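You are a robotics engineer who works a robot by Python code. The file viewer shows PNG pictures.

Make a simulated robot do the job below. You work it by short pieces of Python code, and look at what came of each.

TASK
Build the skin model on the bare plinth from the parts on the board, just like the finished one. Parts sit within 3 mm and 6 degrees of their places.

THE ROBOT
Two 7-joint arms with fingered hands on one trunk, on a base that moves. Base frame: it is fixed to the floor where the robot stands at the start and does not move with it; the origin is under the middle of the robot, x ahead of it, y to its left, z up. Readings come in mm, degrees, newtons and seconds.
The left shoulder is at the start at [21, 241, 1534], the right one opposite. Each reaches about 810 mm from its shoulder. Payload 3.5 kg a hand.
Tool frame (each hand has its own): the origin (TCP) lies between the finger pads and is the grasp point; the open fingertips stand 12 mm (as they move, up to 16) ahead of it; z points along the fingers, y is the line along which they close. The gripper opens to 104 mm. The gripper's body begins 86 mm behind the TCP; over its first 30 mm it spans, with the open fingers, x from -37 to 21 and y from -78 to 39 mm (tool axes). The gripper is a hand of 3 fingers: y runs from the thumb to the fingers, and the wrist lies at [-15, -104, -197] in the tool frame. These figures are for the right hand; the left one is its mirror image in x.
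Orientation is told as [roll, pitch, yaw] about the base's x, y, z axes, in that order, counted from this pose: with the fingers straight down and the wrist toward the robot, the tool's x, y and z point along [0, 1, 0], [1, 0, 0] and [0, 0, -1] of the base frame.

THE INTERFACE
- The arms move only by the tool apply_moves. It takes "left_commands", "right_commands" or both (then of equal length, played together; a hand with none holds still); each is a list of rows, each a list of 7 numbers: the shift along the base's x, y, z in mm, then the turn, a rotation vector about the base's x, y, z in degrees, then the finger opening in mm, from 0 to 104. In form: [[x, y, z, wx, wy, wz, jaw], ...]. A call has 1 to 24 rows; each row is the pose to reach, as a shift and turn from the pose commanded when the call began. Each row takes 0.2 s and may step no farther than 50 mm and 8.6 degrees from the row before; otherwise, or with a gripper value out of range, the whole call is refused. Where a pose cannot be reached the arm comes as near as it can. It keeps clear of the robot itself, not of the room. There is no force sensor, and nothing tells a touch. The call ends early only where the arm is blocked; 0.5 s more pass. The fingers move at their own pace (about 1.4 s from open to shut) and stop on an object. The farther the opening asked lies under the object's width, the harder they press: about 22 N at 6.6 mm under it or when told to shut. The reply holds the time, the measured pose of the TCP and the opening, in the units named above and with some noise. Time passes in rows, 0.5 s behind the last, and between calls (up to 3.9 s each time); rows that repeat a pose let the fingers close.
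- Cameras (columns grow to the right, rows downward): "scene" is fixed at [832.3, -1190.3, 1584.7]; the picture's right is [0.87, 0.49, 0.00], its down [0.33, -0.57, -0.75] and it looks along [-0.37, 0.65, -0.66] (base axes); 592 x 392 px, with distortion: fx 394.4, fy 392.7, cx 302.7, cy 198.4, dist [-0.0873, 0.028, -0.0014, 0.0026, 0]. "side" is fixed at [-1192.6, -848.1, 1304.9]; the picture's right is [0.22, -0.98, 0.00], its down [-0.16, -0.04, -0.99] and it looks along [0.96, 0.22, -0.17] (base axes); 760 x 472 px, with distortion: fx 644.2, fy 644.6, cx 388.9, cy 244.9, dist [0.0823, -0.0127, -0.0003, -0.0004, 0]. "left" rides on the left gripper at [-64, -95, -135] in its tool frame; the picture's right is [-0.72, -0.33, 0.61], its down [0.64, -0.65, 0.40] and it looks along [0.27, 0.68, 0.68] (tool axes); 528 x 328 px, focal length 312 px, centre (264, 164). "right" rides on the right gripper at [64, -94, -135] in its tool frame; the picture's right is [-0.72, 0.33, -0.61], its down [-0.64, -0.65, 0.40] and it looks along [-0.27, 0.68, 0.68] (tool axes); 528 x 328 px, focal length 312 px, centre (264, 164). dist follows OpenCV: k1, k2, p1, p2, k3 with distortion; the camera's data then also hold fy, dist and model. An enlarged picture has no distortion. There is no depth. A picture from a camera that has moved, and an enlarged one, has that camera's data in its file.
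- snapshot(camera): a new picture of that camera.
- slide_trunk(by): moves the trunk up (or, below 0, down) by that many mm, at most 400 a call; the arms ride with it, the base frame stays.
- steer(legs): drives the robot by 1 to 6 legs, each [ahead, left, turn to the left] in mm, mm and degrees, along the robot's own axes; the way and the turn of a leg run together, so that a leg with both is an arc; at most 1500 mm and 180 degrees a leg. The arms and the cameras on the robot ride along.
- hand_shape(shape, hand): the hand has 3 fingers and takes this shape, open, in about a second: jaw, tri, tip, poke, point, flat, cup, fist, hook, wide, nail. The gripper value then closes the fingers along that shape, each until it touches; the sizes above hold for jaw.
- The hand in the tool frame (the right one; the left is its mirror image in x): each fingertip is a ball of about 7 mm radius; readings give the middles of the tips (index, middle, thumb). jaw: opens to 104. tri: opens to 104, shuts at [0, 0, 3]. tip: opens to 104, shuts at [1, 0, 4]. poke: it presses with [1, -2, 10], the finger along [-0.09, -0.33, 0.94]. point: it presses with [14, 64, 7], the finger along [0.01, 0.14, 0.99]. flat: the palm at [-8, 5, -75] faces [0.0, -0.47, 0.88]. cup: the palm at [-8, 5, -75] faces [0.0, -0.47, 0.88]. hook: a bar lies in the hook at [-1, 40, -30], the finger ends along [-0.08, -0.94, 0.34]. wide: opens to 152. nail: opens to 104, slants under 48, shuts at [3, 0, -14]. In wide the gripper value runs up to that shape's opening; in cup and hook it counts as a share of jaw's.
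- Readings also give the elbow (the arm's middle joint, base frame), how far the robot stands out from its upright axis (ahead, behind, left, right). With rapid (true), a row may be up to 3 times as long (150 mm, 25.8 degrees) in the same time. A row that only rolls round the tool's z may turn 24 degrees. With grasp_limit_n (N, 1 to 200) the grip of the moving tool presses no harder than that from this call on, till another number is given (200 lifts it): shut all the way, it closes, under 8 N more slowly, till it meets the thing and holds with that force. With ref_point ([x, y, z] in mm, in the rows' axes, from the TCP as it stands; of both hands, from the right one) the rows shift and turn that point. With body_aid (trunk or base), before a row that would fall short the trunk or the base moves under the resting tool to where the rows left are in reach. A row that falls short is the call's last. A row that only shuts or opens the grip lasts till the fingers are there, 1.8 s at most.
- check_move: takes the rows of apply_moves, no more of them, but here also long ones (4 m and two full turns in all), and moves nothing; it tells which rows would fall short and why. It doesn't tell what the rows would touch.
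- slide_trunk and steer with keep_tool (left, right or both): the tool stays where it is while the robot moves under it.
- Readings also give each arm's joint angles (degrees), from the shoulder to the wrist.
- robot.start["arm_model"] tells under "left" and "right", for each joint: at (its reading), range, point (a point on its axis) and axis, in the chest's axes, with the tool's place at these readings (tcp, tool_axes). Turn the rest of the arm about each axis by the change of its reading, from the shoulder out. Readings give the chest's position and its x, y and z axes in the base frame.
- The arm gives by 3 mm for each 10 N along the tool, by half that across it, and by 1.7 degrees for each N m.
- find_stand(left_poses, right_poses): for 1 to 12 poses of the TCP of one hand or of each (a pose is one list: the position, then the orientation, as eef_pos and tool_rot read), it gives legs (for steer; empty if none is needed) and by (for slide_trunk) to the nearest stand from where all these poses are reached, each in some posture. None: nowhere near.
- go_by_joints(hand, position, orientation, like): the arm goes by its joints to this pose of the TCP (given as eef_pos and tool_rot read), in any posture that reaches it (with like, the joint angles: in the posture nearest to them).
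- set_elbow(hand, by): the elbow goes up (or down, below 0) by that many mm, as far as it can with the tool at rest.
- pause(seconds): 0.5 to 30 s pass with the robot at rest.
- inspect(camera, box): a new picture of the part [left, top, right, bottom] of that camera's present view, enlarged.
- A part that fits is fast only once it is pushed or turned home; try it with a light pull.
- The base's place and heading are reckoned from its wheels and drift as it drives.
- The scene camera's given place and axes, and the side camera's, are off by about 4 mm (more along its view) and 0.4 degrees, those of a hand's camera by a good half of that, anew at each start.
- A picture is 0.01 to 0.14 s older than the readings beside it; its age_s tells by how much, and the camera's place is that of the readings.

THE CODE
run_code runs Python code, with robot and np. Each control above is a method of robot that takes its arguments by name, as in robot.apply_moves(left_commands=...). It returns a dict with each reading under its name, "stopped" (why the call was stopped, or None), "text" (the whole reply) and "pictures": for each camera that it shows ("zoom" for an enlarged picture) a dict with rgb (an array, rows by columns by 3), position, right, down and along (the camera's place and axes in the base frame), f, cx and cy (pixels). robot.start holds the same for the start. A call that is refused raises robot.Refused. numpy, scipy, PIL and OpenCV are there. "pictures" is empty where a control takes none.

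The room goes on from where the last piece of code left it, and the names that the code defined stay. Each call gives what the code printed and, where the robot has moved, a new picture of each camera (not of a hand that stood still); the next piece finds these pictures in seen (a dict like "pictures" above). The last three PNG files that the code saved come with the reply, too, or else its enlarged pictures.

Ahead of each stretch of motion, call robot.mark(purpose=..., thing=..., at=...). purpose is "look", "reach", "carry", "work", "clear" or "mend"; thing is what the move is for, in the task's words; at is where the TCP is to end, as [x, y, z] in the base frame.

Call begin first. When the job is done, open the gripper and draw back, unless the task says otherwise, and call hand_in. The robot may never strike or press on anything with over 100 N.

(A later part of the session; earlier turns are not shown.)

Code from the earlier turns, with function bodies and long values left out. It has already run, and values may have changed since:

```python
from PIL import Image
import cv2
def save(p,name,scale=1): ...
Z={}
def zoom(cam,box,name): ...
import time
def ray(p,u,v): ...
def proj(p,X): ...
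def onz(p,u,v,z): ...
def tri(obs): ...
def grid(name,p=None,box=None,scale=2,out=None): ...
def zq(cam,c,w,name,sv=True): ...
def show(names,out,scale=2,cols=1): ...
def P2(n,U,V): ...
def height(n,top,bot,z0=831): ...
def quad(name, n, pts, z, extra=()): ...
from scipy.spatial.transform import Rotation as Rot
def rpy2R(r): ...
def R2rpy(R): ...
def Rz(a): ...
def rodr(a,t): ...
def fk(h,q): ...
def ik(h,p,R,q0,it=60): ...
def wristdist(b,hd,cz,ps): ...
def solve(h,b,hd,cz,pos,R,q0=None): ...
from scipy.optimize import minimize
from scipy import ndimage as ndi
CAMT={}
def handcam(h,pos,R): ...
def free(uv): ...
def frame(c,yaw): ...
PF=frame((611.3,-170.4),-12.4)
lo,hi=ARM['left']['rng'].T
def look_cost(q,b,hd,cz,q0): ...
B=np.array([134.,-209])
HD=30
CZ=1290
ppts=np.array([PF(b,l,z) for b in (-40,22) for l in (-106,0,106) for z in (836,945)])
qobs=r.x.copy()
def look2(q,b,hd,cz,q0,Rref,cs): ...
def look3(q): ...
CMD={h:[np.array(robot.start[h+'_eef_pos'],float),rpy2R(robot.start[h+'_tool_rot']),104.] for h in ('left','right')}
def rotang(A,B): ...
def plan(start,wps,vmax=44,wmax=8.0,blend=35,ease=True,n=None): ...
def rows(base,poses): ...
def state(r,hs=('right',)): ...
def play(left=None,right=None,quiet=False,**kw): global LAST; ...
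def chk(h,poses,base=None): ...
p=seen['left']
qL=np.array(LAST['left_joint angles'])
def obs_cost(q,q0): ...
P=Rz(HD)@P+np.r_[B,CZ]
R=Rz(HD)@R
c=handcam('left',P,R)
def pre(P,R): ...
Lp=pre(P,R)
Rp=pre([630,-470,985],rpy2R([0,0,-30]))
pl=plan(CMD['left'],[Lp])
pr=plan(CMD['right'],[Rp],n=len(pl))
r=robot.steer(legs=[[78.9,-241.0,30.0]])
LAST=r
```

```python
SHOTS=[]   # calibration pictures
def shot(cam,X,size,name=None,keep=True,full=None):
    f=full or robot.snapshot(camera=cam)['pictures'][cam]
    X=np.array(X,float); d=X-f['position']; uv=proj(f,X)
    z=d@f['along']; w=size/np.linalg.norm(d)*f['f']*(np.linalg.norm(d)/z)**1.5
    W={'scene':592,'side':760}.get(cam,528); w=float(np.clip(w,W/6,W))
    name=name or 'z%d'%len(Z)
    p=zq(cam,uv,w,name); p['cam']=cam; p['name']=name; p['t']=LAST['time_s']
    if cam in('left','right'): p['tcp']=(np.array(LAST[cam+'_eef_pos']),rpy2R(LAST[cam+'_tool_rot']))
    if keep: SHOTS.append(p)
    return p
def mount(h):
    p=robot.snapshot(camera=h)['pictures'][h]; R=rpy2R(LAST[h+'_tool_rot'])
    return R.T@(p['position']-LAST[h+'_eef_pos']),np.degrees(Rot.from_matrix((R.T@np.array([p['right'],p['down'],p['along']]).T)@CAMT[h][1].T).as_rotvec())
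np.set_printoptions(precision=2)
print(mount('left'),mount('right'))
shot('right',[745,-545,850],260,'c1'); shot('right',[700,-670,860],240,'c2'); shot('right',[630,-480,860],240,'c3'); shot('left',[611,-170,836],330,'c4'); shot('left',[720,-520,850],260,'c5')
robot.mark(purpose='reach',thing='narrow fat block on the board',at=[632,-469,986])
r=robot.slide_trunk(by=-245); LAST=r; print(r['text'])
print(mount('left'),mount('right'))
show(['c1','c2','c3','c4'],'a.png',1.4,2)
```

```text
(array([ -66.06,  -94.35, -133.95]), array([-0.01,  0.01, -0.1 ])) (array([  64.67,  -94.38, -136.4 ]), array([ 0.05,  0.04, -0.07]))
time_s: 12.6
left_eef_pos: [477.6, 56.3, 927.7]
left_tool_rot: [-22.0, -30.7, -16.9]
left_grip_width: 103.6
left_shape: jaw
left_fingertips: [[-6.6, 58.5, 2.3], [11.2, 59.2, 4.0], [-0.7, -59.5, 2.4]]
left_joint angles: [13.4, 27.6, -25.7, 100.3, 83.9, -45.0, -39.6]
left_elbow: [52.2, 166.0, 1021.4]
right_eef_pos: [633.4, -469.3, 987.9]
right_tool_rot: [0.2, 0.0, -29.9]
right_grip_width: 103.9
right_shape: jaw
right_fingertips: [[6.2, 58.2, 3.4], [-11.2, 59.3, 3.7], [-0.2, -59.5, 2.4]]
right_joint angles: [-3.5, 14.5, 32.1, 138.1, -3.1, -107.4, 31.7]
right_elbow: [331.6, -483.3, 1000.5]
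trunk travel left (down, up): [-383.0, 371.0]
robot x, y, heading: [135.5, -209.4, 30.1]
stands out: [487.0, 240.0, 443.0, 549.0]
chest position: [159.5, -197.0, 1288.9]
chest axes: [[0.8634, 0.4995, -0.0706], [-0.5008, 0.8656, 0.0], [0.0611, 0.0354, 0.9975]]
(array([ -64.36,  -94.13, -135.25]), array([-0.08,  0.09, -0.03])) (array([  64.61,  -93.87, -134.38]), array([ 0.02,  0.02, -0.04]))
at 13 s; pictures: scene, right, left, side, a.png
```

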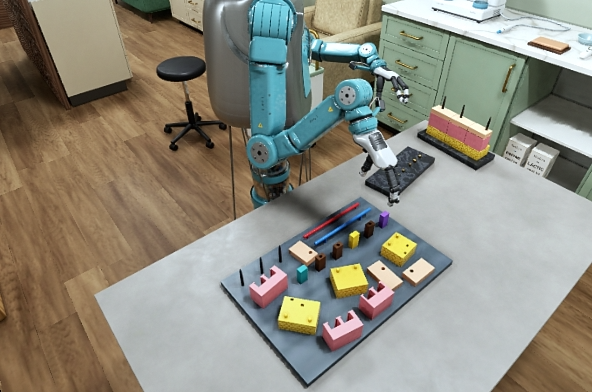

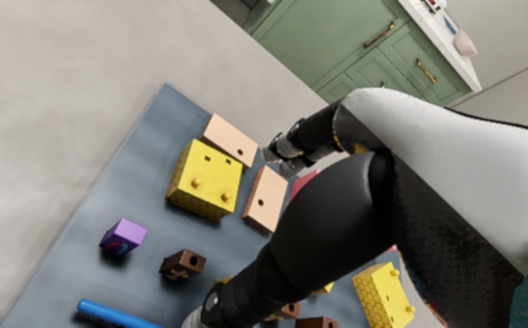

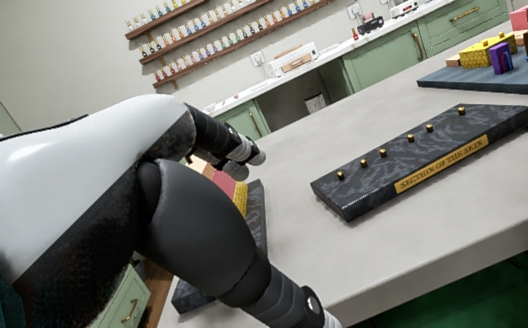

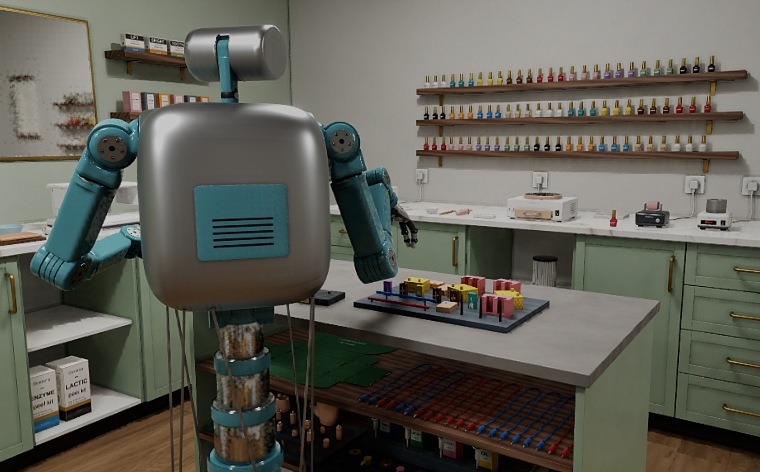

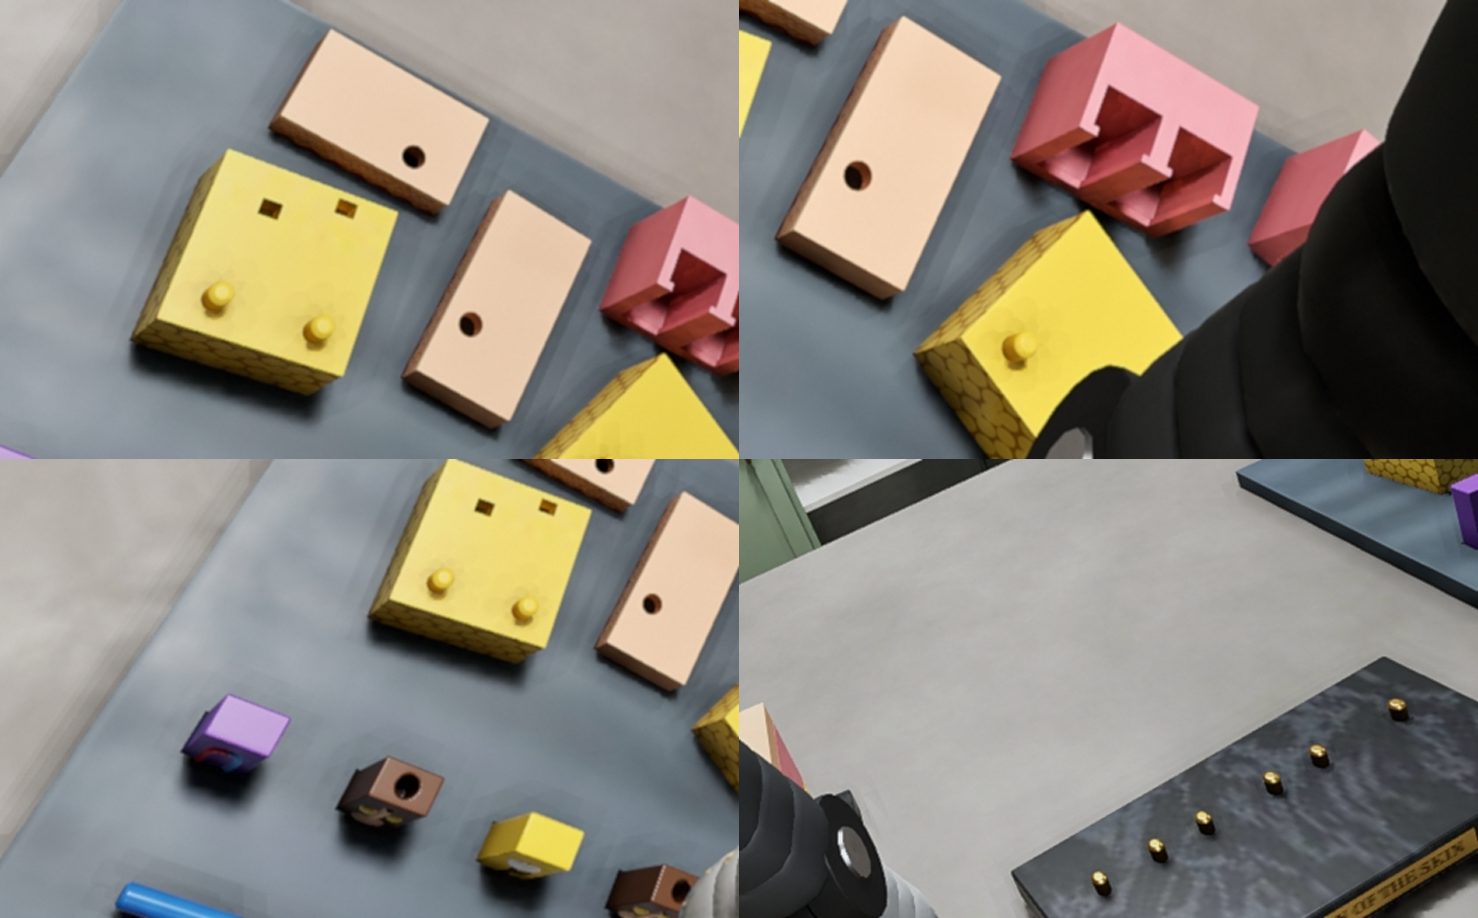

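```python
def Tm(p,R):
    T=np.eye(4);T[:3,:3]=R;T[:3,3]=p;return T
def ap(T,X): return np.asarray(X)@T[:3,:3].T+T[:3,3]
def loop(pts,z): return [((*a,z),(*b,z)) for a,b in zip(pts,pts[1:]+pts[:1])]
def rect(cx,cy,dx,dy): return [(cx+dx/2,cy+dy/2),(cx+dx/2,cy-dy/2),(cx-dx/2,cy-dy/2),(cx-dx/2,cy+dy/2)]
def circ(cx,cy,r,n=20): return [(cx+r*np.cos(t),cy+r*np.sin(t)) for t in np.arange(n)*2*np.pi/n]
def boxe(d,w,z0,z1,bottom=True):
    r=rect(0,0,d,w); return loop(r,z1)+(loop(r,z0) if bottom else [])+[((*a,z0),(*a,z1)) for a in r]
OBJ={}
def add(name,kind,x,y,z,yaw,**k): OBJ[name]=dict(name=name,kind=kind,T=Tm([x,y,z],Rz(yaw)),**k); geom(OBJ[name])
def geom(o):
    k=o['kind']; E=[];Bx=[];Cy=[]; w=o.get('w')
    if k=='fat':
        E=boxe(60,w,0,34); Bx=[((-30,-w/2,0),(30,w/2,34))]
        for hx,hy in o.get('holes',[]): E+=loop(rect(hx,hy,6.8,6.8),34)
        o['col']='yellow'
    if k=='derm':
        s=[(20,w/2),(20,-w/2),(-20,-w/2)]
        for c in(-15.1,15.1): s+=[(-20,c-9.3),(-17.2,c-9.3),(-17.2,c-11.6),(-2,c-11.6),(-2,c+11.6),(-17.2,c+11.6),(-17.2,c+9.3),(-20,c+9.3)]
        s+=[(-20,w/2)]; r=rect(0,0,40,w)
        E=loop(s,48)+loop(r,0)+[((*a,0),(*a,48)) for a in r]
        Bx=[((-2,-w/2,0),(20,w/2,48)),((-20,-w/2,0),(0,-26.7,48)),((-20,26.7,0),(0,w/2,48)),((-20,-3.5,0),(0,3.5,48)),((-20,-w/2,0),(0,w/2,6)),((-20,-5.8,0),(-17.2,5.8,48)),((-20,-w/2,0),(-17.2,-24.4,48)),((-20,24.4,0),(-17.2,w/2,48))]
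        o['col']='pink'
    if k=='epi':
        E=boxe(40,w,0,16)+loop(circ(-9.6,o['hy'],4.7),16); Bx=[((-20,-w/2,0),(20,w/2,16))]; o['col']='peach'
    if k=='ins':   # origin at the top
        E=boxe(13.6,22,-o.get('L',43),0,False); Bx=[((-6.8,-11,-o.get('L',43)),(6.8,11,0))]
        if o['col']=='brown': E+=loop(circ(0,0,4.0),0)
    if k=='hair':  # origin at the tip
        Cy=[((0,0,-o.get('L',58)),(0,0,-26),3.5)]; o['col']='dark'
    if k=='ves':   # origin on the rod's axis
        Cy=[((0,-98,0),(0,98,0),4.5)]+[((0,s*o['leg'],-o['L']),(0,s*o['leg'],-5),2.7) for s in(-1,1)]
    if k=='plinth': # origin at the top
        E=boxe(104,251,-18,0,False); Bx=[((-52,-125.5,-18),(52,125.5,0))]; o['col']='any'
        Cy=[((11.3,y,1),(11.3,y,7.5),4.0) for y in(92,58,29,-13,-42,-92)] if o.get('pegs',True) else []
    if k=='board':
        E=loop(rect(0,0,o['d'],w),0); Bx=[((-o['d']/2,-w/2,-14),(o['d']/2,w/2,0))]; o['col']='any'
    if k=='box':
        E=boxe(o['d'],w,0,o['h']); Bx=[((-o['d']/2,-w/2,0),(o['d']/2,w/2,o['h']))]
    o['E']=np.array(E,float).reshape(-1,2,3); o['Bx']=np.array(Bx,float).reshape(-1,2,3); o['Cy']=Cy
ZB=831
add('FA','fat',718.1,-511,ZB,166.1,w=62,holes=[(-15.3,-11),(-24.7,13.3)]); add('FB','fat',650.6,-659.7,ZB,132.2,w=70); add('FC','fat',598.3,-793.7,ZB,-71.3,w=78,holes=[(-15.3,3),(-24.7,-21.3)])
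add('DC','derm',505.4,-769.2,ZB,-12.6,w=78); add('DB','derm',695.1,-786.7,ZB,-31.8,w=70); add('DA','derm',727.4,-684.7,ZB,-22,w=62)
add('EA','epi',515.8,-631.8,ZB,-104,w=62,hy=15.1); add('EC','epi',716.7,-601.3,ZB,-114.2,w=78,hy=-15.1); add('EB','epi',782.6,-549.1,ZB,-21.5,w=70,hy=-15.1)
for n,c,x,y in (('purple','purple',648.8,-433.2),('br1','brown',629.1,-486),('yellow','yellow',609.3,-539),('br2','brown',589.6,-592),('br3','brown',570.1,-644.9),('teal','teal',550.5,-697.9)): add(n,'ins',x+0.5,y-1.2,874.4,-20.2,col=c)
for n,x,y in (('h1',476.6,-676.3),('h2',457.2,-728.5),('h3',438.2,-780.7)): add(n,'hair',x,y,890.6,0)
add('red','ves',526.7,-490.3,841.6,-20.4,leg=88.3,L=10,col='red'); add('blue','ves',565.8,-505.1,851.5,-20.4,leg=64,L=20,col='blue')
add('PL','plinth',611.3,-170.4,836,-12.4)
q=np.array([onz(Z['s_board'],*uv,831) for uv in [(342,13),(78,175),(243,374),(517,136)]]); print(q, np.linalg.norm(q-np.roll(q,1,0),axis=1))
add('BD','board',*q.mean(0),-20.3,d=316,w=472)
def occluded(C,X,skip=()):
    occ=np.zeros(len(X),bool)
    for o in OBJ.values():
        if o['name'] in skip: continue
        Ti=np.linalg.inv(o['T']); c=ap(Ti,C); d=ap(Ti,X)-c; d=np.where(np.abs(d)<1e-9,1e-9,d)
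        bx=list(o['Bx'])
        for a,b,r in o['Cy']: bx.append(np.array([np.minimum(a,b)-r*.9,np.maximum(a,b)+r*.9])) if o['kind']!='plinth' else None
        for lo_,hi_ in bx:
            t1=(lo_+.25-c)/d; t2=(hi_-.25-c)/d
            tn=np.minimum(t1,t2).max(1); tf=np.maximum(t1,t2).min(1)
            occ|=(tn<tf)&(tn<1-0.3/np.linalg.norm(d,axis=1))&(tf>0)
    return occ
def samples(o,c,step=2.0):
    X=[];Tn=[];own=[]
    def seg(a,b,ow):
        L=np.linalg.norm(b-a); m=1.2 if L>5 else L/2-1e-3
        ts=np.linspace(m,L-m,max(1,int((L-2*m)/step)+1)) if L>5 else [L/2]
        for t in ts: X.append(a+(b-a)*t/L);Tn.append((b-a)/L);own.append(ow)
    for a,b in o['E']: seg(a,b,False)
    cl=ap(np.linalg.inv(o['T']),c['position'])
    for a,b,r in o['Cy']:
        a=np.array(a,float);b=np.array(b,float);u=(b-a)/np.linalg.norm(b-a); v=cl-a; v-=u*(v@u); D=np.linalg.norm(v); v/=D; s=np.cross(u,v)
        for sg in(-1,1):
            off=r*(v*r/D+sg*s*np.sqrt(1-(r/D)**2)); seg(a+off,b+off,True)
    X=np.array(X);Tn=np.array(Tn);own=np.array(own); W=ap(o['T'],X)
    vis=np.ones(len(X),bool)
    if (~own).any(): vis[~own]=~occluded(c['position'],W[~own])
    if own.any(): vis[own]=~occluded(c['position'],W[own],skip=(o['name'],))
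    vis&=((W-c['position'])@c['along'])>30
    return X[vis],Tn[vis]
def colmask(rgb,col):
    hsv=cv2.cvtColor(np.clip(rgb,0,255).astype(np.uint8).reshape(1,-1,3),cv2.COLOR_RGB2HSV)[0].astype(float); H=hsv[:,0]*2;S=hsv[:,1]/255;V=hsv[:,2]/255
    return {'yellow':(H>30)&(H<72)&(S>.33)&(V>.2),'pink':((H>315)|(H<12))&(S>.1)&(V>.25),'peach':(H>8)&(H<48)&(S>.07)&(S<.7)&(V>.35),'purple':(H>250)&(H<300)&(S>.15),'teal':(H>160)&(H<195)&(S>.3),'brown':(H<35)&(S>.2)&(V<.8)&(V>.08),'dark':V<.3,'red':((H>335)|(H<12))&(S>.5),'blue':(H>195)&(H<232)&(S>.55),'any':V>-1}[col]
def measure(p,c,o,win_mm,step=2.0,thr=10):
    X,Tn=samples(o,c,step)
    if len(X)==0: return None
    W=ap(o['T'],X); uv=proj(c,W); t=proj(c,W+Tn@o['T'][:3,:3].T*0.5)-uv; ln=np.linalg.norm(t,axis=1); t/=ln[:,None]; n=np.stack([-t[:,1],t[:,0]],1)
    sc=c['f']/((W-c['position'])@c['along']); H,Wd=p['rgb'].shape[:2]
    win=max(2.5,win_mm*np.median(sc)); m=win+5
    ok=(uv[:,0]>m)&(uv[:,0]<Wd-m)&(uv[:,1]>m)&(uv[:,1]<H-m)&(ln*2/sc>0.25)
    if p.get('mask') is not None: ok&=p['mask'][np.clip(uv[:,1].astype(int),0,H-1),np.clip(uv[:,0].astype(int),0,Wd-1)]
    if ok.sum()==0: return None
    X,uv,t,n,sc=X[ok],uv[ok],t[ok],n[ok],sc[ok]
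    s=np.arange(-np.ceil(win+4),np.ceil(win+4)+.01,.5); im=np.asarray(p['rgb'],np.float32); pr=0
    for a in(-2,-1,0,1,2):
        g=uv[:,None]+s[None,:,None]*n[:,None]+a*t[:,None]-0.5
        pr=pr+cv2.remap(im,g[...,0].astype(np.float32),g[...,1].astype(np.float32),cv2.INTER_LINEAR)/5
    G=np.linalg.norm(ndi.gaussian_filter1d(pr,1.6,axis=1,order=1),axis=2)*2
    cm=colmask(pr.reshape(-1,3),o['col']).reshape(G.shape); cs=np.roll(cm,6,1)|np.roll(cm,-6,1)
    pk=(G>=np.roll(G,1,1))&(G>np.roll(G,-1,1))&(np.abs(s)<=win)&cs&(G>thr*0.5)
    sco=np.where(pk,np.sqrt(G)*np.exp(-0.5*(s/win)**2),0); j=sco.argmax(1); i=np.arange(len(j)); ok=sco[i,j]>0
    j=np.clip(j,1,len(s)-2); a,b,d=G[i,j-1],G[i,j],G[i,j+1]; off=s[j]+0.25*(a-d)/np.minimum(a-2*b+d,-1e-6)
    if ok.sum()==0: return None
    return dict(X=X[ok],n=n[ok],q=(uv+n*off[:,None])[ok],sc=sc[ok],w=np.minimum(1,b[ok]/20),uv=uv[ok],ntot=len(ok))
COR={'scene':np.zeros(6),'side':np.zeros(6),'left':np.zeros(6),'right':np.zeros(6)}; VIEW={}
def corr(p,x):
    A=np.array([p['right'],p['down'],p['along']]).T; U,_,Vt=np.linalg.svd(A); A=U@Vt
    A2=A@Rot.from_rotvec(np.radians(x[3:])).as_matrix()
    return dict(position=p['position']+A@x[:3],right=A2[:,0],down=A2[:,1],along=A2[:,2],f=p['f'],cx=p['cx'],cy=p['cy'],**({'dist':p['dist'],'fy':p['fy']} if 'dist' in p else {}))
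def vkey(p): return (p['cam'],tuple(np.round(p['position'],1)))
def cam(p): return corr(p,COR[p['cam']]+VIEW.get(vkey(p),0))
def overlay(p,names=None,scale=2,meas=False,c=None):
    c=c or cam(p); im=cv2.resize(np.asarray(p['rgb']).astype(np.uint8),None,fx=scale,fy=scale,interpolation=cv2.INTER_CUBIC)
    for n in names or OBJ:
        o=OBJ[n]; X,_=samples(o,c,1.5)
        if len(X)==0: continue
        for u in proj(c,ap(o['T'],X)):
            if abs(u).max()<3000: cv2.circle(im,tuple(int(round(v)) for v in (u*scale-0.5)*8),9,(0,255,0),-1,cv2.LINE_AA,3)
    return im
def showov(ps,out,names=None,scale=2,cols=1): show([overlay(p,names,scale) for p in ps],out,1,cols)
for n in Z:
    if n[:3] in('s0_',): Z[n]['cam']='scene'; Z[n]['name']=n
    if n[:3] in('d0_',): Z[n]['cam']='side'; Z[n]['name']=n
shot('right',[745,-545,850],170,'c6'); shot('right',[640,-460,860],150,'c7'); shot('left',[622,-110,836],170,'c8'); shot('left',[600,-230,836],170,'c9'); shot('left',[690,-480,850],200,'c10'); shot('right',[650,-690,860],200,'c11')
showov([Z[n] for n in('s0_FB','d0_A','c1','c6','c8','c9')],'a.png',scale=1.3,cols=2)
```

```text
[[ 550.28 -355.75  831.  ]
 [ 387.78 -800.48  831.  ]
 [ 683.11 -909.78  831.  ]
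 [ 846.05 -468.19  831.  ]] [316.42 473.49 314.9  470.69]
at 13 s; pictures: a.png
```

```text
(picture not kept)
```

```python
def dT(o,x):  # small motion about the object's origin, world axes
    T=o['T'].copy(); T[:3,:3]=Rot.from_rotvec(np.radians(x[3:6])).as_matrix()@T[:3,:3]; T[:3,3]+=x[:3]; return T
CORSIG={'scene':[7,7,9,.5,.5,.5],'side':[7,7,9,.5,.5,.5],'left':[2.2]*3+[.25]*3,'right':[2.2]*3+[.25]*3}
VSIG=np.array([.7]*3+[.1]*3)
def gather(pics,names,win,step=2.0):
    G=[]
    for p in pics:
        c=cam(p)
        for n in names:
            if n in p.get('skip',()): continue
            m=measure(p,c,OBJ[n],win,step)
            if m is not None and len(m['X'])>=4: m.update(p=p,o=n); G.append(m)
    return G
def resid(g,xc,T):
    return ((proj(corr(g['p'],xc),ap(T,g['X']))-g['q'])*g['n']).sum(1)
def solveG(G,objs={},cors=(),views=True,vsig=None,iters=4,rob=0.8,zshare=(),objprior=None,extra=None):
    """objs: name -> 6 sigmas (0 = fixed)"""
    idx={};N=0
    def blk(k):
        nonlocal N
        if k not in idx: idx[k]=np.arange(N,N+6); N+=6
    for c in cors: blk(('c',c))
    for n in objs: blk(('o',n))
    if zshare: blk('z')
    for g in G:
        if views and (g['p']['cam'] in('left','right') or views=='all'): blk(('v',vkey(g['p'])))
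    T0={n:(objprior or {}).get(n,OBJ[n]['T']).copy() for n in objs}
    for it in range(iters):
        H=np.zeros((N,N));b=np.zeros(N)
        for g in G:
            p=g['p'];o=OBJ[g['o']]; xc=COR[p['cam']]+VIEW.get(vkey(p),0); r=resid(g,xc,o['T']); g['r']=r
            cols=[];Js=[]; e=np.eye(6)*1e-2
            ks=[k for k in(('c',p['cam']),('v',vkey(p))) if k in idx]
            if ks:
                Jc=np.stack([(resid(g,xc+d,o['T'])-r)/1e-2 for d in e],1)
                for k in ks: cols.append(idx[k]);Js.append(Jc)
            if ('o',g['o']) in idx:
                Jo=np.stack([(resid(g,xc,dT(o,d))-r)/1e-2 for d in e],1); cols.append(idx['o',g['o']]);Js.append(Jo)
                if g['o'] in zshare: cols.append(idx['z']);Js.append(Jo*[0,0,1,0,0,0])
            if not cols: continue
            cols=np.concatenate(cols);J=np.hstack(Js)
            sig=np.hypot(0.35,0.06*g['sc']); rb=np.maximum(rob,0.12*g['sc'])
            w=g['w']/sig**2/(1+(r/rb)**2)*min(1,max(0.15,12/len(r)))*o.get('wt',1)*p.get('wt',1)
            H[np.ix_(cols,cols)]+=J.T@(J*w[:,None]); b[cols]+=J.T@(w*r)
        for k,i in idx.items():
            if k=='z': x=np.zeros(6);s=np.full(6,30.)
            elif k[0]=='c': x=COR[k[1]];s=np.array(CORSIG[k[1]],float)
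            elif k[0]=='v': x=VIEW.get(k[1],np.zeros(6));s=np.array(VSIG if vsig is None else vsig,float)
            else:
                o=OBJ[k[1]]; x=np.r_[o['T'][:3,3]-T0[k[1]][:3,3],np.degrees(Rot.from_matrix(o['T'][:3,:3]@T0[k[1]][:3,:3].T).as_rotvec())]; s=np.maximum(np.array(objs[k[1]],float),1e-4)
                if k[1] in zshare: x[2]=0
            H[i,i]+=1/s**2; b[i]+=x/s**2
        d=-np.linalg.solve(H,b)
        for k,i in idx.items():
            if k=='z':
                for n in zshare: OBJ[n]['T'][2,3]+=d[i][2]
            elif k[0]=='c': COR[k[1]]=COR[k[1]]+d[i]
            elif k[0]=='v': VIEW[k[1]]=VIEW.get(k[1],0)+d[i]
            else: OBJ[k[1]]['T']=dT(OBJ[k[1]],d[i])
    Cv=np.sqrt(np.diag(np.linalg.inv(H)))
    return {k:Cv[i] for k,i in idx.items()}
def coarse(pics,names,rng=9,stp=1.0):
    """shift the camera of these pictures (one view) sideways till the edges match"""
    D=[]
    for p in pics:
        c=cam(p); im=np.asarray(p['rgb'],np.float32)
        W=np.vstack([ap(OBJ[n]['T'],x) for n in names for x in [samples(OBJ[n],c,3)[0]] if len(x)])
        g=np.sqrt(sum(ndi.gaussian_gradient_magnitude(im[...,k],1.5)**2 for k in range(3))); D.append((p,W,np.sqrt(g)))
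    best=(-1,None); x0=COR[p['cam']]+VIEW.get(vkey(p),0)
    for a in np.arange(-rng,rng+.1,stp):
        for b in np.arange(-rng,rng+.1,stp):
            s=0
            for p,W,g in D:
                uv=proj(corr(p,x0+[a,b,0,0,0,0]),W); v=ndi.map_coordinates(g-g.mean(),[uv[:,1]-.5,uv[:,0]-.5],order=1,cval=0); s+=v.sum()
            if s>best[0]: best=(s,np.array([a,b,0,0,0,0.]))
    return best[1]
def pose(n):
    T=OBJ[n]['T']; return np.r_[T[:3,3],Rot.from_matrix(T[:3,:3]).as_euler('xyz',degrees=True)]
def stats(G):
    by={}
    for g in G: by.setdefault(g['p']['name'],[]).append(g['r']/g['sc'])
    print({k:'%d:%.2f'%(len(np.concatenate(v)),np.median(np.abs(np.concatenate(v)))) for k,v in by.items()})
ALL=list(OBJ); BOARDP=[n for n in ALL if n not in('PL','BD')]
for n in ALL: OBJ[n]['wt']={'ins':.4,'board':.2,'plinth':.4}.get(OBJ[n]['kind'],1)
S0=[Z[n] for n in Z if n[:3]=='s0_' and n!='s0_M']; D0=[Z[n] for n in Z if n[:3]=='d0_']
t0=time.time()
views={}
for p in SHOTS+D0: views.setdefault(vkey(p),[]).append(p)
for k,ps in views.items():
    VIEW[k]=coarse(ps,ALL,rng=12); print(k,VIEW[k])
    for win in(3,1.5,1):
        G=gather(ps,ALL,win); solveG(G,views='all',vsig=[20,20,20,1,1,1],rob=win)
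    print('   ',VIEW[k]); stats(G)
print(time.time()-t0)
showov([Z[n] for n in('c2','c3','c4','c6','c8','c10')],'a.png',scale=1.3,cols=2)
```

```text
('right', (np.float64(582.7), np.float64(-365.6), np.float64(1367.8))) [-1.  8.  0.  0.  0.  0.]
    [-9.15  4.14 -3.88 -0.2   0.83 -0.34]
{'c1': '888:0.29', 'c2': '704:0.27', 'c3': '766:0.30'}
('left', (np.float64(323.9), np.float64(93.3), np.float64(1252.7))) [1. 2. 0. 0. 0. 0.]
    [-3.2   7.81 -6.18  0.23 -0.07 -0.3 ]
{'c4': '415:0.52', 'c5': '516:0.29'}
('right', (np.float64(584.0), np.float64(-366.9), np.float64(1122.5))) [-1.  8.  0.  0.  0.  0.]
    [-4.06  5.39 -2.35 -0.29  0.47 -0.11]
{'c6': '519:0.24', 'c7': '272:0.16', 'c11': '289:0.24'}
('left', (np.float64(324.5), np.float64(93.4), np.float64(1008.2))) [2. 1. 0. 0. 0. 0.]
    [ 1.77  5.06 -0.8   0.07  0.02 -0.38]
{'c8': '130:0.21', 'c9': '95:0.48', 'c10': '624:0.34'}
('side', (np.float64(-1192.6), np.float64(-848.1), np.float64(1304.9))) [8. 3. 0. 0. 0. 0.]
    [ -1.05  -3.36 -16.22  -0.12   0.24   0.26]
{'d0_A': '1822:0.31', 'd0_B': '2274:0.21', 'd0_C': '1792:0.20', 'd0_PL': '364:0.86', 'd0_M': '214:0.87'}
18.9406156539917
at 13 s; pictures: a.png
```

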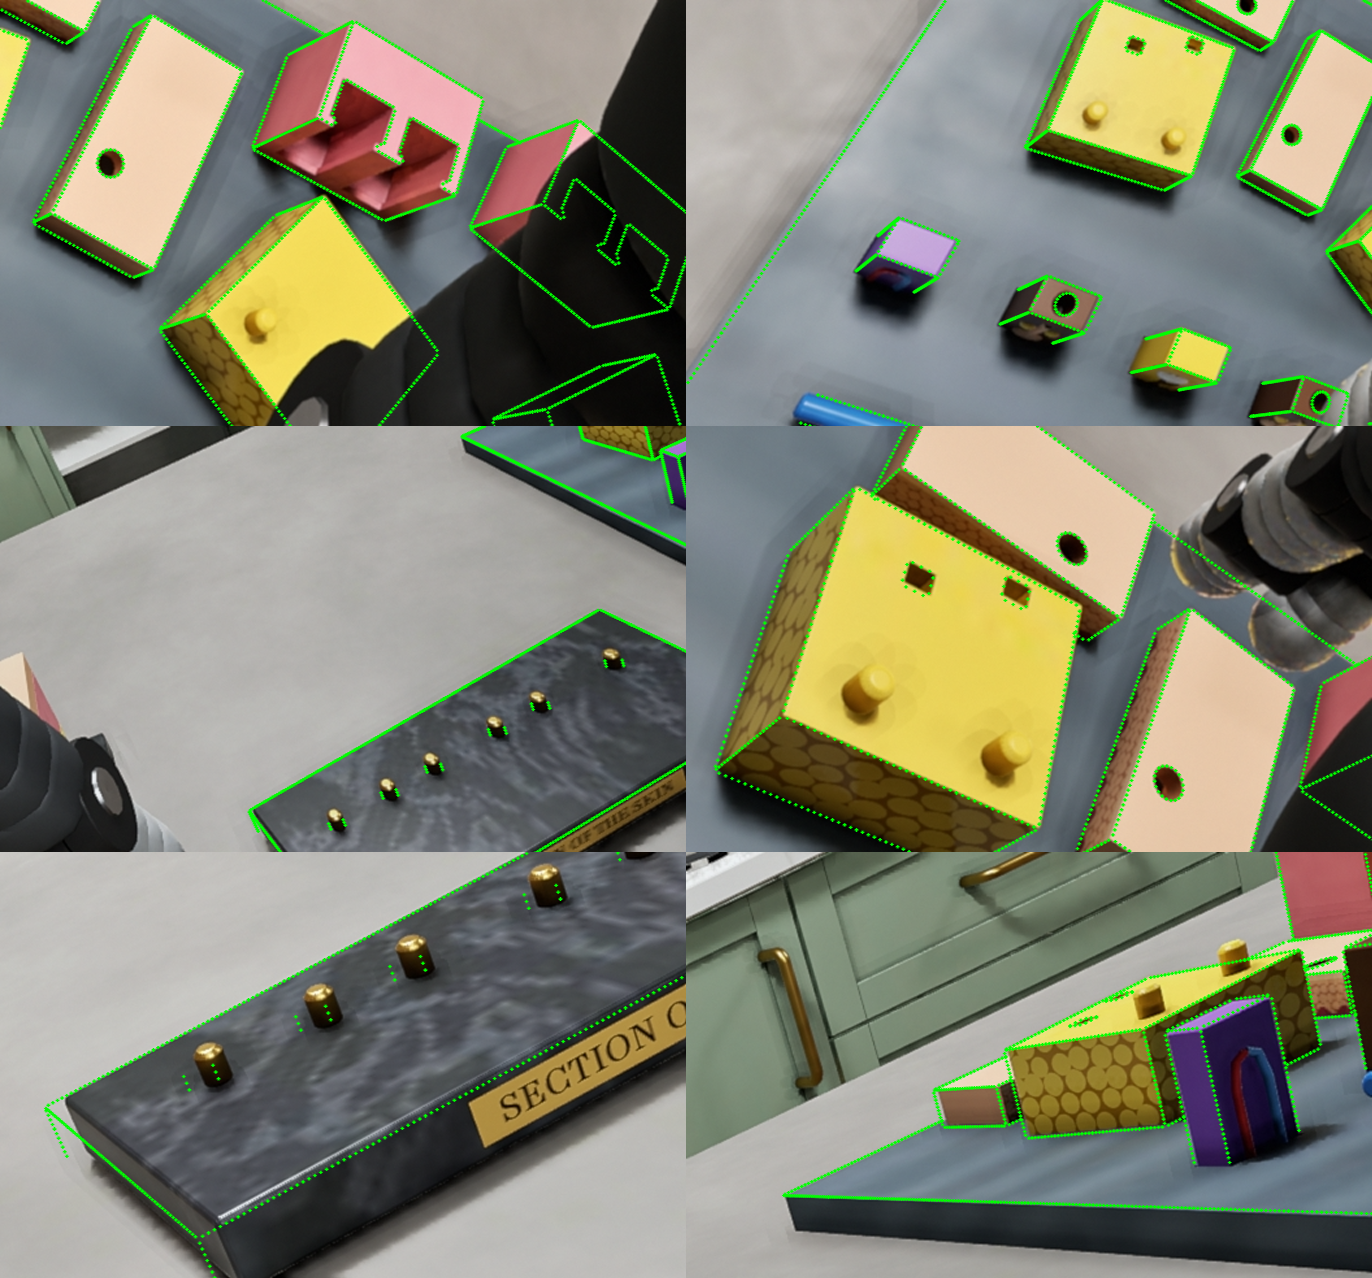

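```python
PEG=[92,58,29,-13,-42,-92]
def ptsG(p,o,X,uv,w=1):
    X=np.repeat(np.array(X,float),2,0); q=np.repeat(np.array(uv,float),2,0); n=np.tile(np.eye(2),(len(X)//2,1)); c=cam(p)
    return dict(X=X,q=q,n=n,sc=c['f']/((ap(OBJ[o]['T'],X)-c['position'])@c['along']),w=np.full(len(X),w),p=p,o=o)
def pegG():
    return [ptsG(Z['c8'],'PL',[(11.3,y,10) for y in PEG[:4]],[(160.8,150.8),(245.4,105.4),(316.2,66.9),(418.5,12.3)]),
            ptsG(Z['c9'],'PL',[(11.3,y,10) for y in PEG[2:]],[(22.3,234.6),(123.1,180.8),(190.8,145.4),(307.7,83.8)]),
            ptsG(Z['s0_PL'],'PL',[(11.3,y,10) for y in PEG],np.array([(833,185),(769,240),(712,289),(627,362),(566,414),(457,507)])/2),
            ptsG(Z['d_pl'],'PL',[(11.3,y,10) for y in PEG],[(190,166),(254,173),(308,179),(390,188),(446,195),(546,205)])]
Z['d_pl'].update(cam='side',name='d_pl')
k=vkey(Z['c8']); solveG(pegG()[:2]+gather([Z['c10']],ALL,1.5),vsig=[20,20,20,1,1,1],rob=30); print(VIEW[k])
ks=vkey(Z['d0_A']); COR['side']=VIEW.pop(ks)
PICS=S0+D0+SHOTS
G=gather(PICS,[n for n in ALL if n!='PL'],1.5)+gather([Z['c4'],Z['s0_PL']],['PL'],1.5)+pegG()
def objs_board():
    o={n:[10,10,0,0,0,3] for n in BOARDP+['BD']}
    for n in o:
        if OBJ[n]['kind'] in('ins','ves'): o[n]=[10,10,3,0,0,3]
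        if OBJ[n]['kind']=='hair': o[n]=[10,10,0,0,0,0]
    o['PL']=[10,10,10,0,0,3]; return o
C=solveG(G,objs_board(),cors=list(COR),zshare=BOARDP+['BD'],iters=8,rob=6)
for win in(1.5,1,1):
    G=gather(PICS,ALL,win)+pegG(); C=solveG(G,objs_board(),cors=list(COR),zshare=BOARDP+['BD'],iters=4)
stats(G)
for k in COR: print(k,COR[k],C['c',k])
for k in VIEW: print(k[0],VIEW[k])
for n in ALL: print(n,pose(n))
showov([Z[n] for n in('s0_PL','s0_IA','c4','c6','c8','c9')],'a.png',scale=1.5,cols=2)
```

```text
[-3.52  7.26 -8.53  0.08 -0.05 -0.29]
{'s0_FA': '879:0.08', 's0_FB': '961:0.10', 's0_FC': '652:0.08', 's0_DA': '767:0.07', 's0_DB': '770:0.07', 's0_EA': '1042:0.11', 's0_EB': '910:0.07', 's0_IA': '1143:0.14', 's0_VV': '935:0.14', 's0_PL': '453:0.23', 'd0_A': '1846:0.17', 'd0_B': '2258:0.11', 'd0_C': '1787:0.09', 'd0_PL': '440:0.14', 'd0_M': '214:0.26', 'c1': '907:0.16', 'c2': '704:0.13', 'c3': '808:0.21', 'c4': '412:0.23', 'c5': '518:0.15', 'c6': '517:0.08', 'c7': '291:0.18', 'c8': '232:0.16', 'c9': '220:0.14', 'c10': '652:0.14', 'c11': '293:0.17', 'd_pl': '12:0.33'}
scene [ 2.2   3.14 -2.5  -0.01  0.09  0.05] [2.14 1.42 1.38 0.01 0.08 0.07]
side [ 4.39 -1.63 -1.24 -0.03  0.24  0.23] [3.52 1.52 1.32 0.01 0.11 0.02]
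left [-2.03  0.27 -1.71  0.08 -0.13 -0.02] [1.42 1.47 1.47 0.08 0.11 0.08]
right [ 0.6   0.69  1.8  -0.23  0.23 -0.05] [1.39 1.33 1.4  0.09 0.08 0.1 ]
right [ 0.05 -0.01  0.49  0.03 -0.02  0.02]
left [-0.36 -0.46  0.33  0.07 -0.    0.05]
right [ 0.02  0.08 -0.3  -0.06  0.06 -0.03]
left [ 0.15  0.48 -0.51 -0.06 -0.02 -0.06]
FA [ 723.83 -515.26  832.5    -0.      0.    166.03]
FB [ 656.2  -663.31  832.5    -0.      0.    132.14]
FC [ 604.07 -797.01  832.5     0.      0.    -71.54]
DC [ 510.39 -771.21  832.5     0.      0.    -12.85]
DB [ 700.1  -789.09  832.5     0.     -0.    -32.17]
DA [ 732.44 -687.02  832.5    -0.     -0.    -22.  ]
EA [ 521.63 -635.24  832.5     0.      0.   -104.01]
EC [ 722.09 -604.79  832.5     0.     -0.   -114.38]
EB [ 788.03 -553.15  832.5     0.     -0.    -21.46]
purple [ 655.08 -438.49  875.41    0.     -0.    -20.06]
br1 [ 635.26 -491.22  875.5    -0.      0.    -18.64]
yellow [ 615.66 -543.81  875.23    0.      0.    -18.87]
br2 [ 595.97 -596.36  875.43    0.      0.    -18.28]
br3 [ 576.33 -649.14  875.4    -0.      0.    -18.16]
teal [ 556.78 -702.04  875.35   -0.     -0.    -17.55]
h1 [ 482.58 -679.62  892.1     0.     -0.      0.  ]
h2 [ 463.24 -731.31  892.1    -0.     -0.      0.  ]
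h3 [ 443.82 -782.98  892.1    -0.     -0.      0.  ]
red [ 531.42 -494.37  842.49   -0.     -0.    -20.52]
blue [ 571.22 -508.98  852.62   -0.     -0.    -20.47]
PL [ 618.46 -175.91  838.09    0.      0.    -12.44]
BD [ 621.83 -635.11  832.5     0.      0.    -20.45]
at 13 s; pictures: a.png
```

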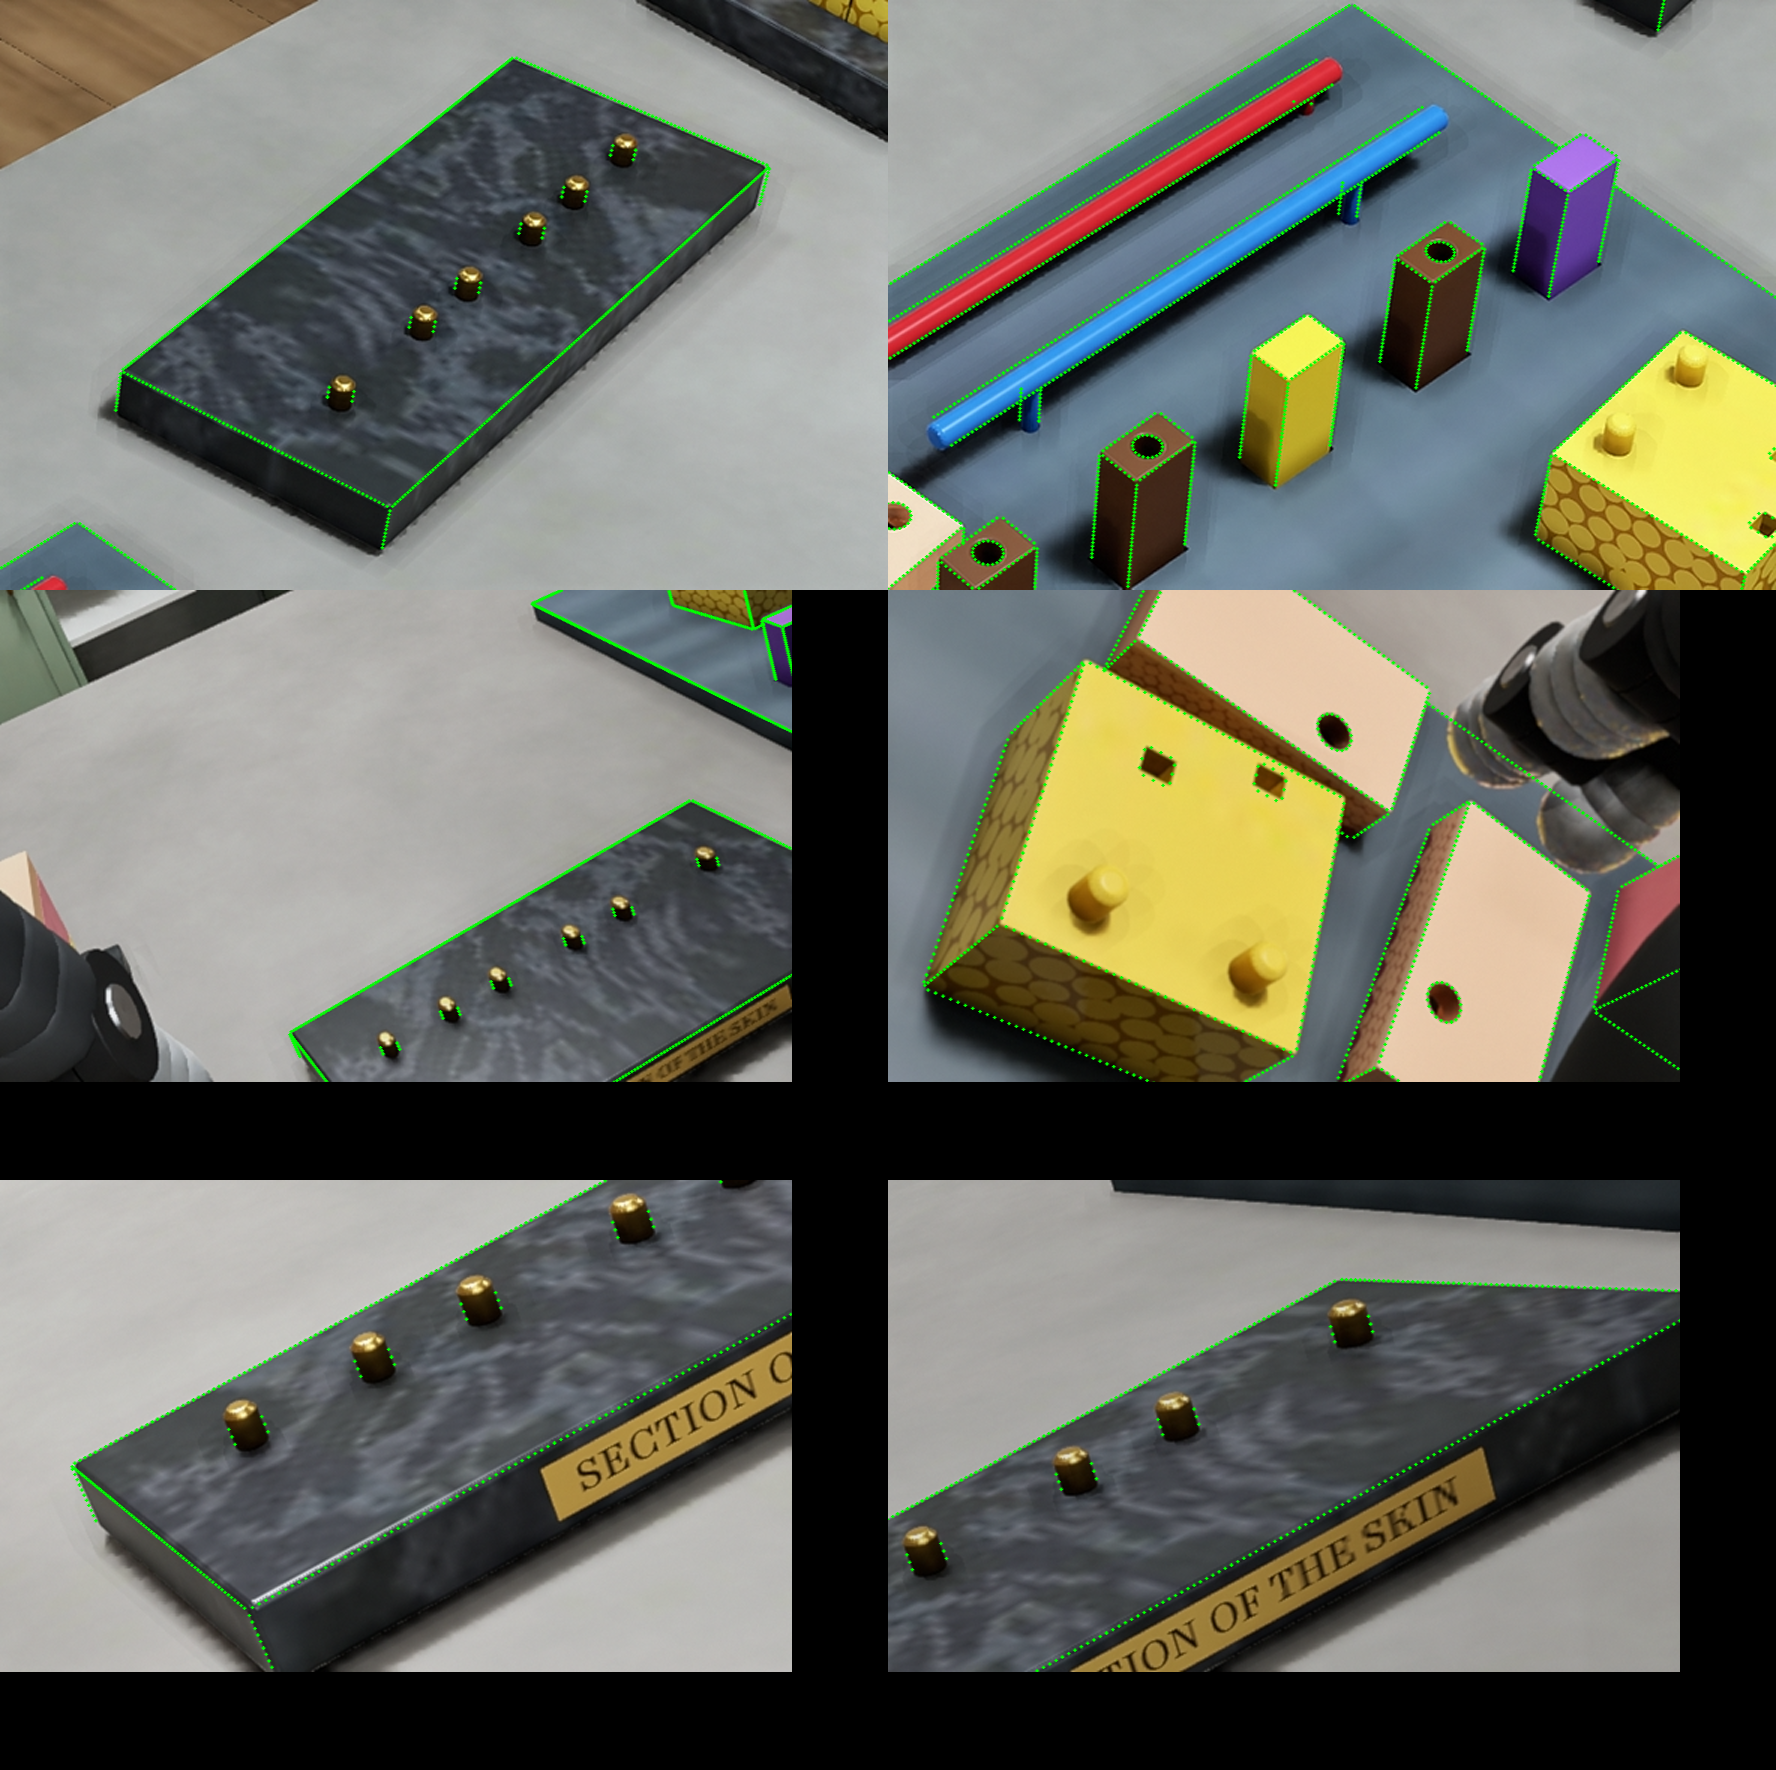

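```python
COLY={'A':75,'B':8,'C':-67}; WID={'A':62,'B':70,'C':78}
Ms=[Z['s0_M'],Z['d0_M']]; Ml=[Z['look%d'%i] for i in range(1,6)]
for i,p in enumerate(Ml): p.update(cam='left',name='look%d'%(i+1))
a,_=tri([(cam(Z['s0_M']),70/2,372/2),(cam(Z['d0_M']),547/2,776/2)]); b,_=tri([(cam(Z['s0_M']),794/2,768/2),(cam(Z['d0_M']),1254/2,603/2)])
f1,_=tri([(cam(Z['s0_M']),169/2,372/2),(cam(Z['d0_M']),545/2,745/2)]); f2,_=tri([(cam(Z['s0_M']),789/2,703/2),(cam(Z['d0_M']),1149/2,602/2)])
u=(b-a)/np.linalg.norm(b-a); yawM=np.degrees(np.arctan2(u[1],u[0]))-90; cM=(a+b)/2-Rz(yawM)[:,0]*52; print(a,b,yawM,cM,(f1-cM)@Rz(yawM),(f2-cM)@Rz(yawM))
zP=pose('PL')[2]
add('MPL','plinth',cM[0],cM[1],zP,yawM,pegs=False); TM=OBJ['MPL']['T']; fb=((f1+f2)/2-cM)@Rz(yawM)[:,0]-30
for c in 'ABC':
    add('MF'+c,'fat',*ap(TM,[fb,COLY[c],0]),yawM,w=WID[c]); add('MD'+c,'box',*ap(TM,[fb+10,COLY[c],34]),yawM,w=WID[c],d=40,h=48,col='pink'); add('ME'+c,'epi',*ap(TM,[fb+10,COLY[c],82]),yawM,w=WID[c],hy=15.1 if c=='A' else -15.1)
def geom2(o):
    if o['kind']=='ves': o['Cy']=[((0,-98,0),(0,98,0),RV)]+[((0,s*o['leg'],-o['L']),(0,s*o['leg'],-5),RL) for s in(-1,1)]
add('Mred','ves',*ap(TM,[fb-24.7,0,44]),yawM,leg=88.3,L=10,col='red'); add('Mblue','ves',*ap(TM,[fb-15.3,0,54]),yawM,leg=64,L=20,col='blue')
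RV=4.0;RL=2.5
for n in('red','blue','Mred','Mblue'): geom2(OBJ[n])
MN=[n for n in OBJ if n[0]=='M']
k=vkey(Ml[0]); VIEW[k]=coarse(Ml,MN,rng=12); print(VIEW[k])
for win in(3,1.5):
    G=gather(Ml,MN,win); solveG(G,vsig=[8,8,8,.5,.5,.5],rob=win)
ob={n:[3,3,0,0,0,1] for n in MN}; ob['Mred']=ob['Mblue']=[3,3,3,0,0,1]
for win in(1.5,1,.6):
    G=gather(Ms+Ml,MN,win); solveG(G,ob,vsig=[8,8,8,.5,.5,.5],zshare=MN)
stats(G)
Ti=np.linalg.inv(OBJ['MPL']['T'])
for n in MN: print(n,ap(Ti,OBJ[n]['T'][:3,3]),pose(n)[[2,5]])
showov([Z[n] for n in('s0_M','look4','look2','look5')],'a.png',names=MN,scale=1.6,cols=2)
```

```text
[597.91  60.23 837.93] [826.46 -38.36 837.79] -113.33444634667008 [732.78  58.68 837.86] [  29.47 -105.81    1.15] [ 28.92 106.76   0.76]
[-5.  1.  0.  0.  0.  0.]
{'s0_M': '1524:0.19', 'd0_M': '1563:0.19', 'look1': '1338:0.20', 'look2': '663:0.10', 'look3': '553:0.12', 'look4': '616:0.13', 'look5': '369:0.07'}
MPL [0. 0. 0.] [ 838.98 -113.4 ]
MFA [-1.01 75.34  0.  ] [ 838.98 -113.  ]
MDA [ 9.12 75.23 34.  ] [ 872.98 -112.98]
MEA [ 8.85 74.77 82.  ] [ 920.98 -113.18]
MFB [-0.89  8.17  0.  ] [ 838.98 -113.14]
MDB [ 9.28  8.54 34.  ] [ 872.98 -113.67]
MEB [ 8.76  8.17 82.  ] [ 920.98 -113.42]
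MFC [ -1.15 -66.86   0.  ] [ 838.98 -113.55]
MDC [  8.87 -66.87  34.  ] [ 872.98 -113.44]
MEC [  8.65 -67.07  82.  ] [ 920.98 -113.45]
Mred [-25.9    0.15  43.13] [ 882.11 -113.53]
Mblue [-1.57 21.52 26.22] [ 865.2  -113.23]
at 13 s; pictures: a.png
```

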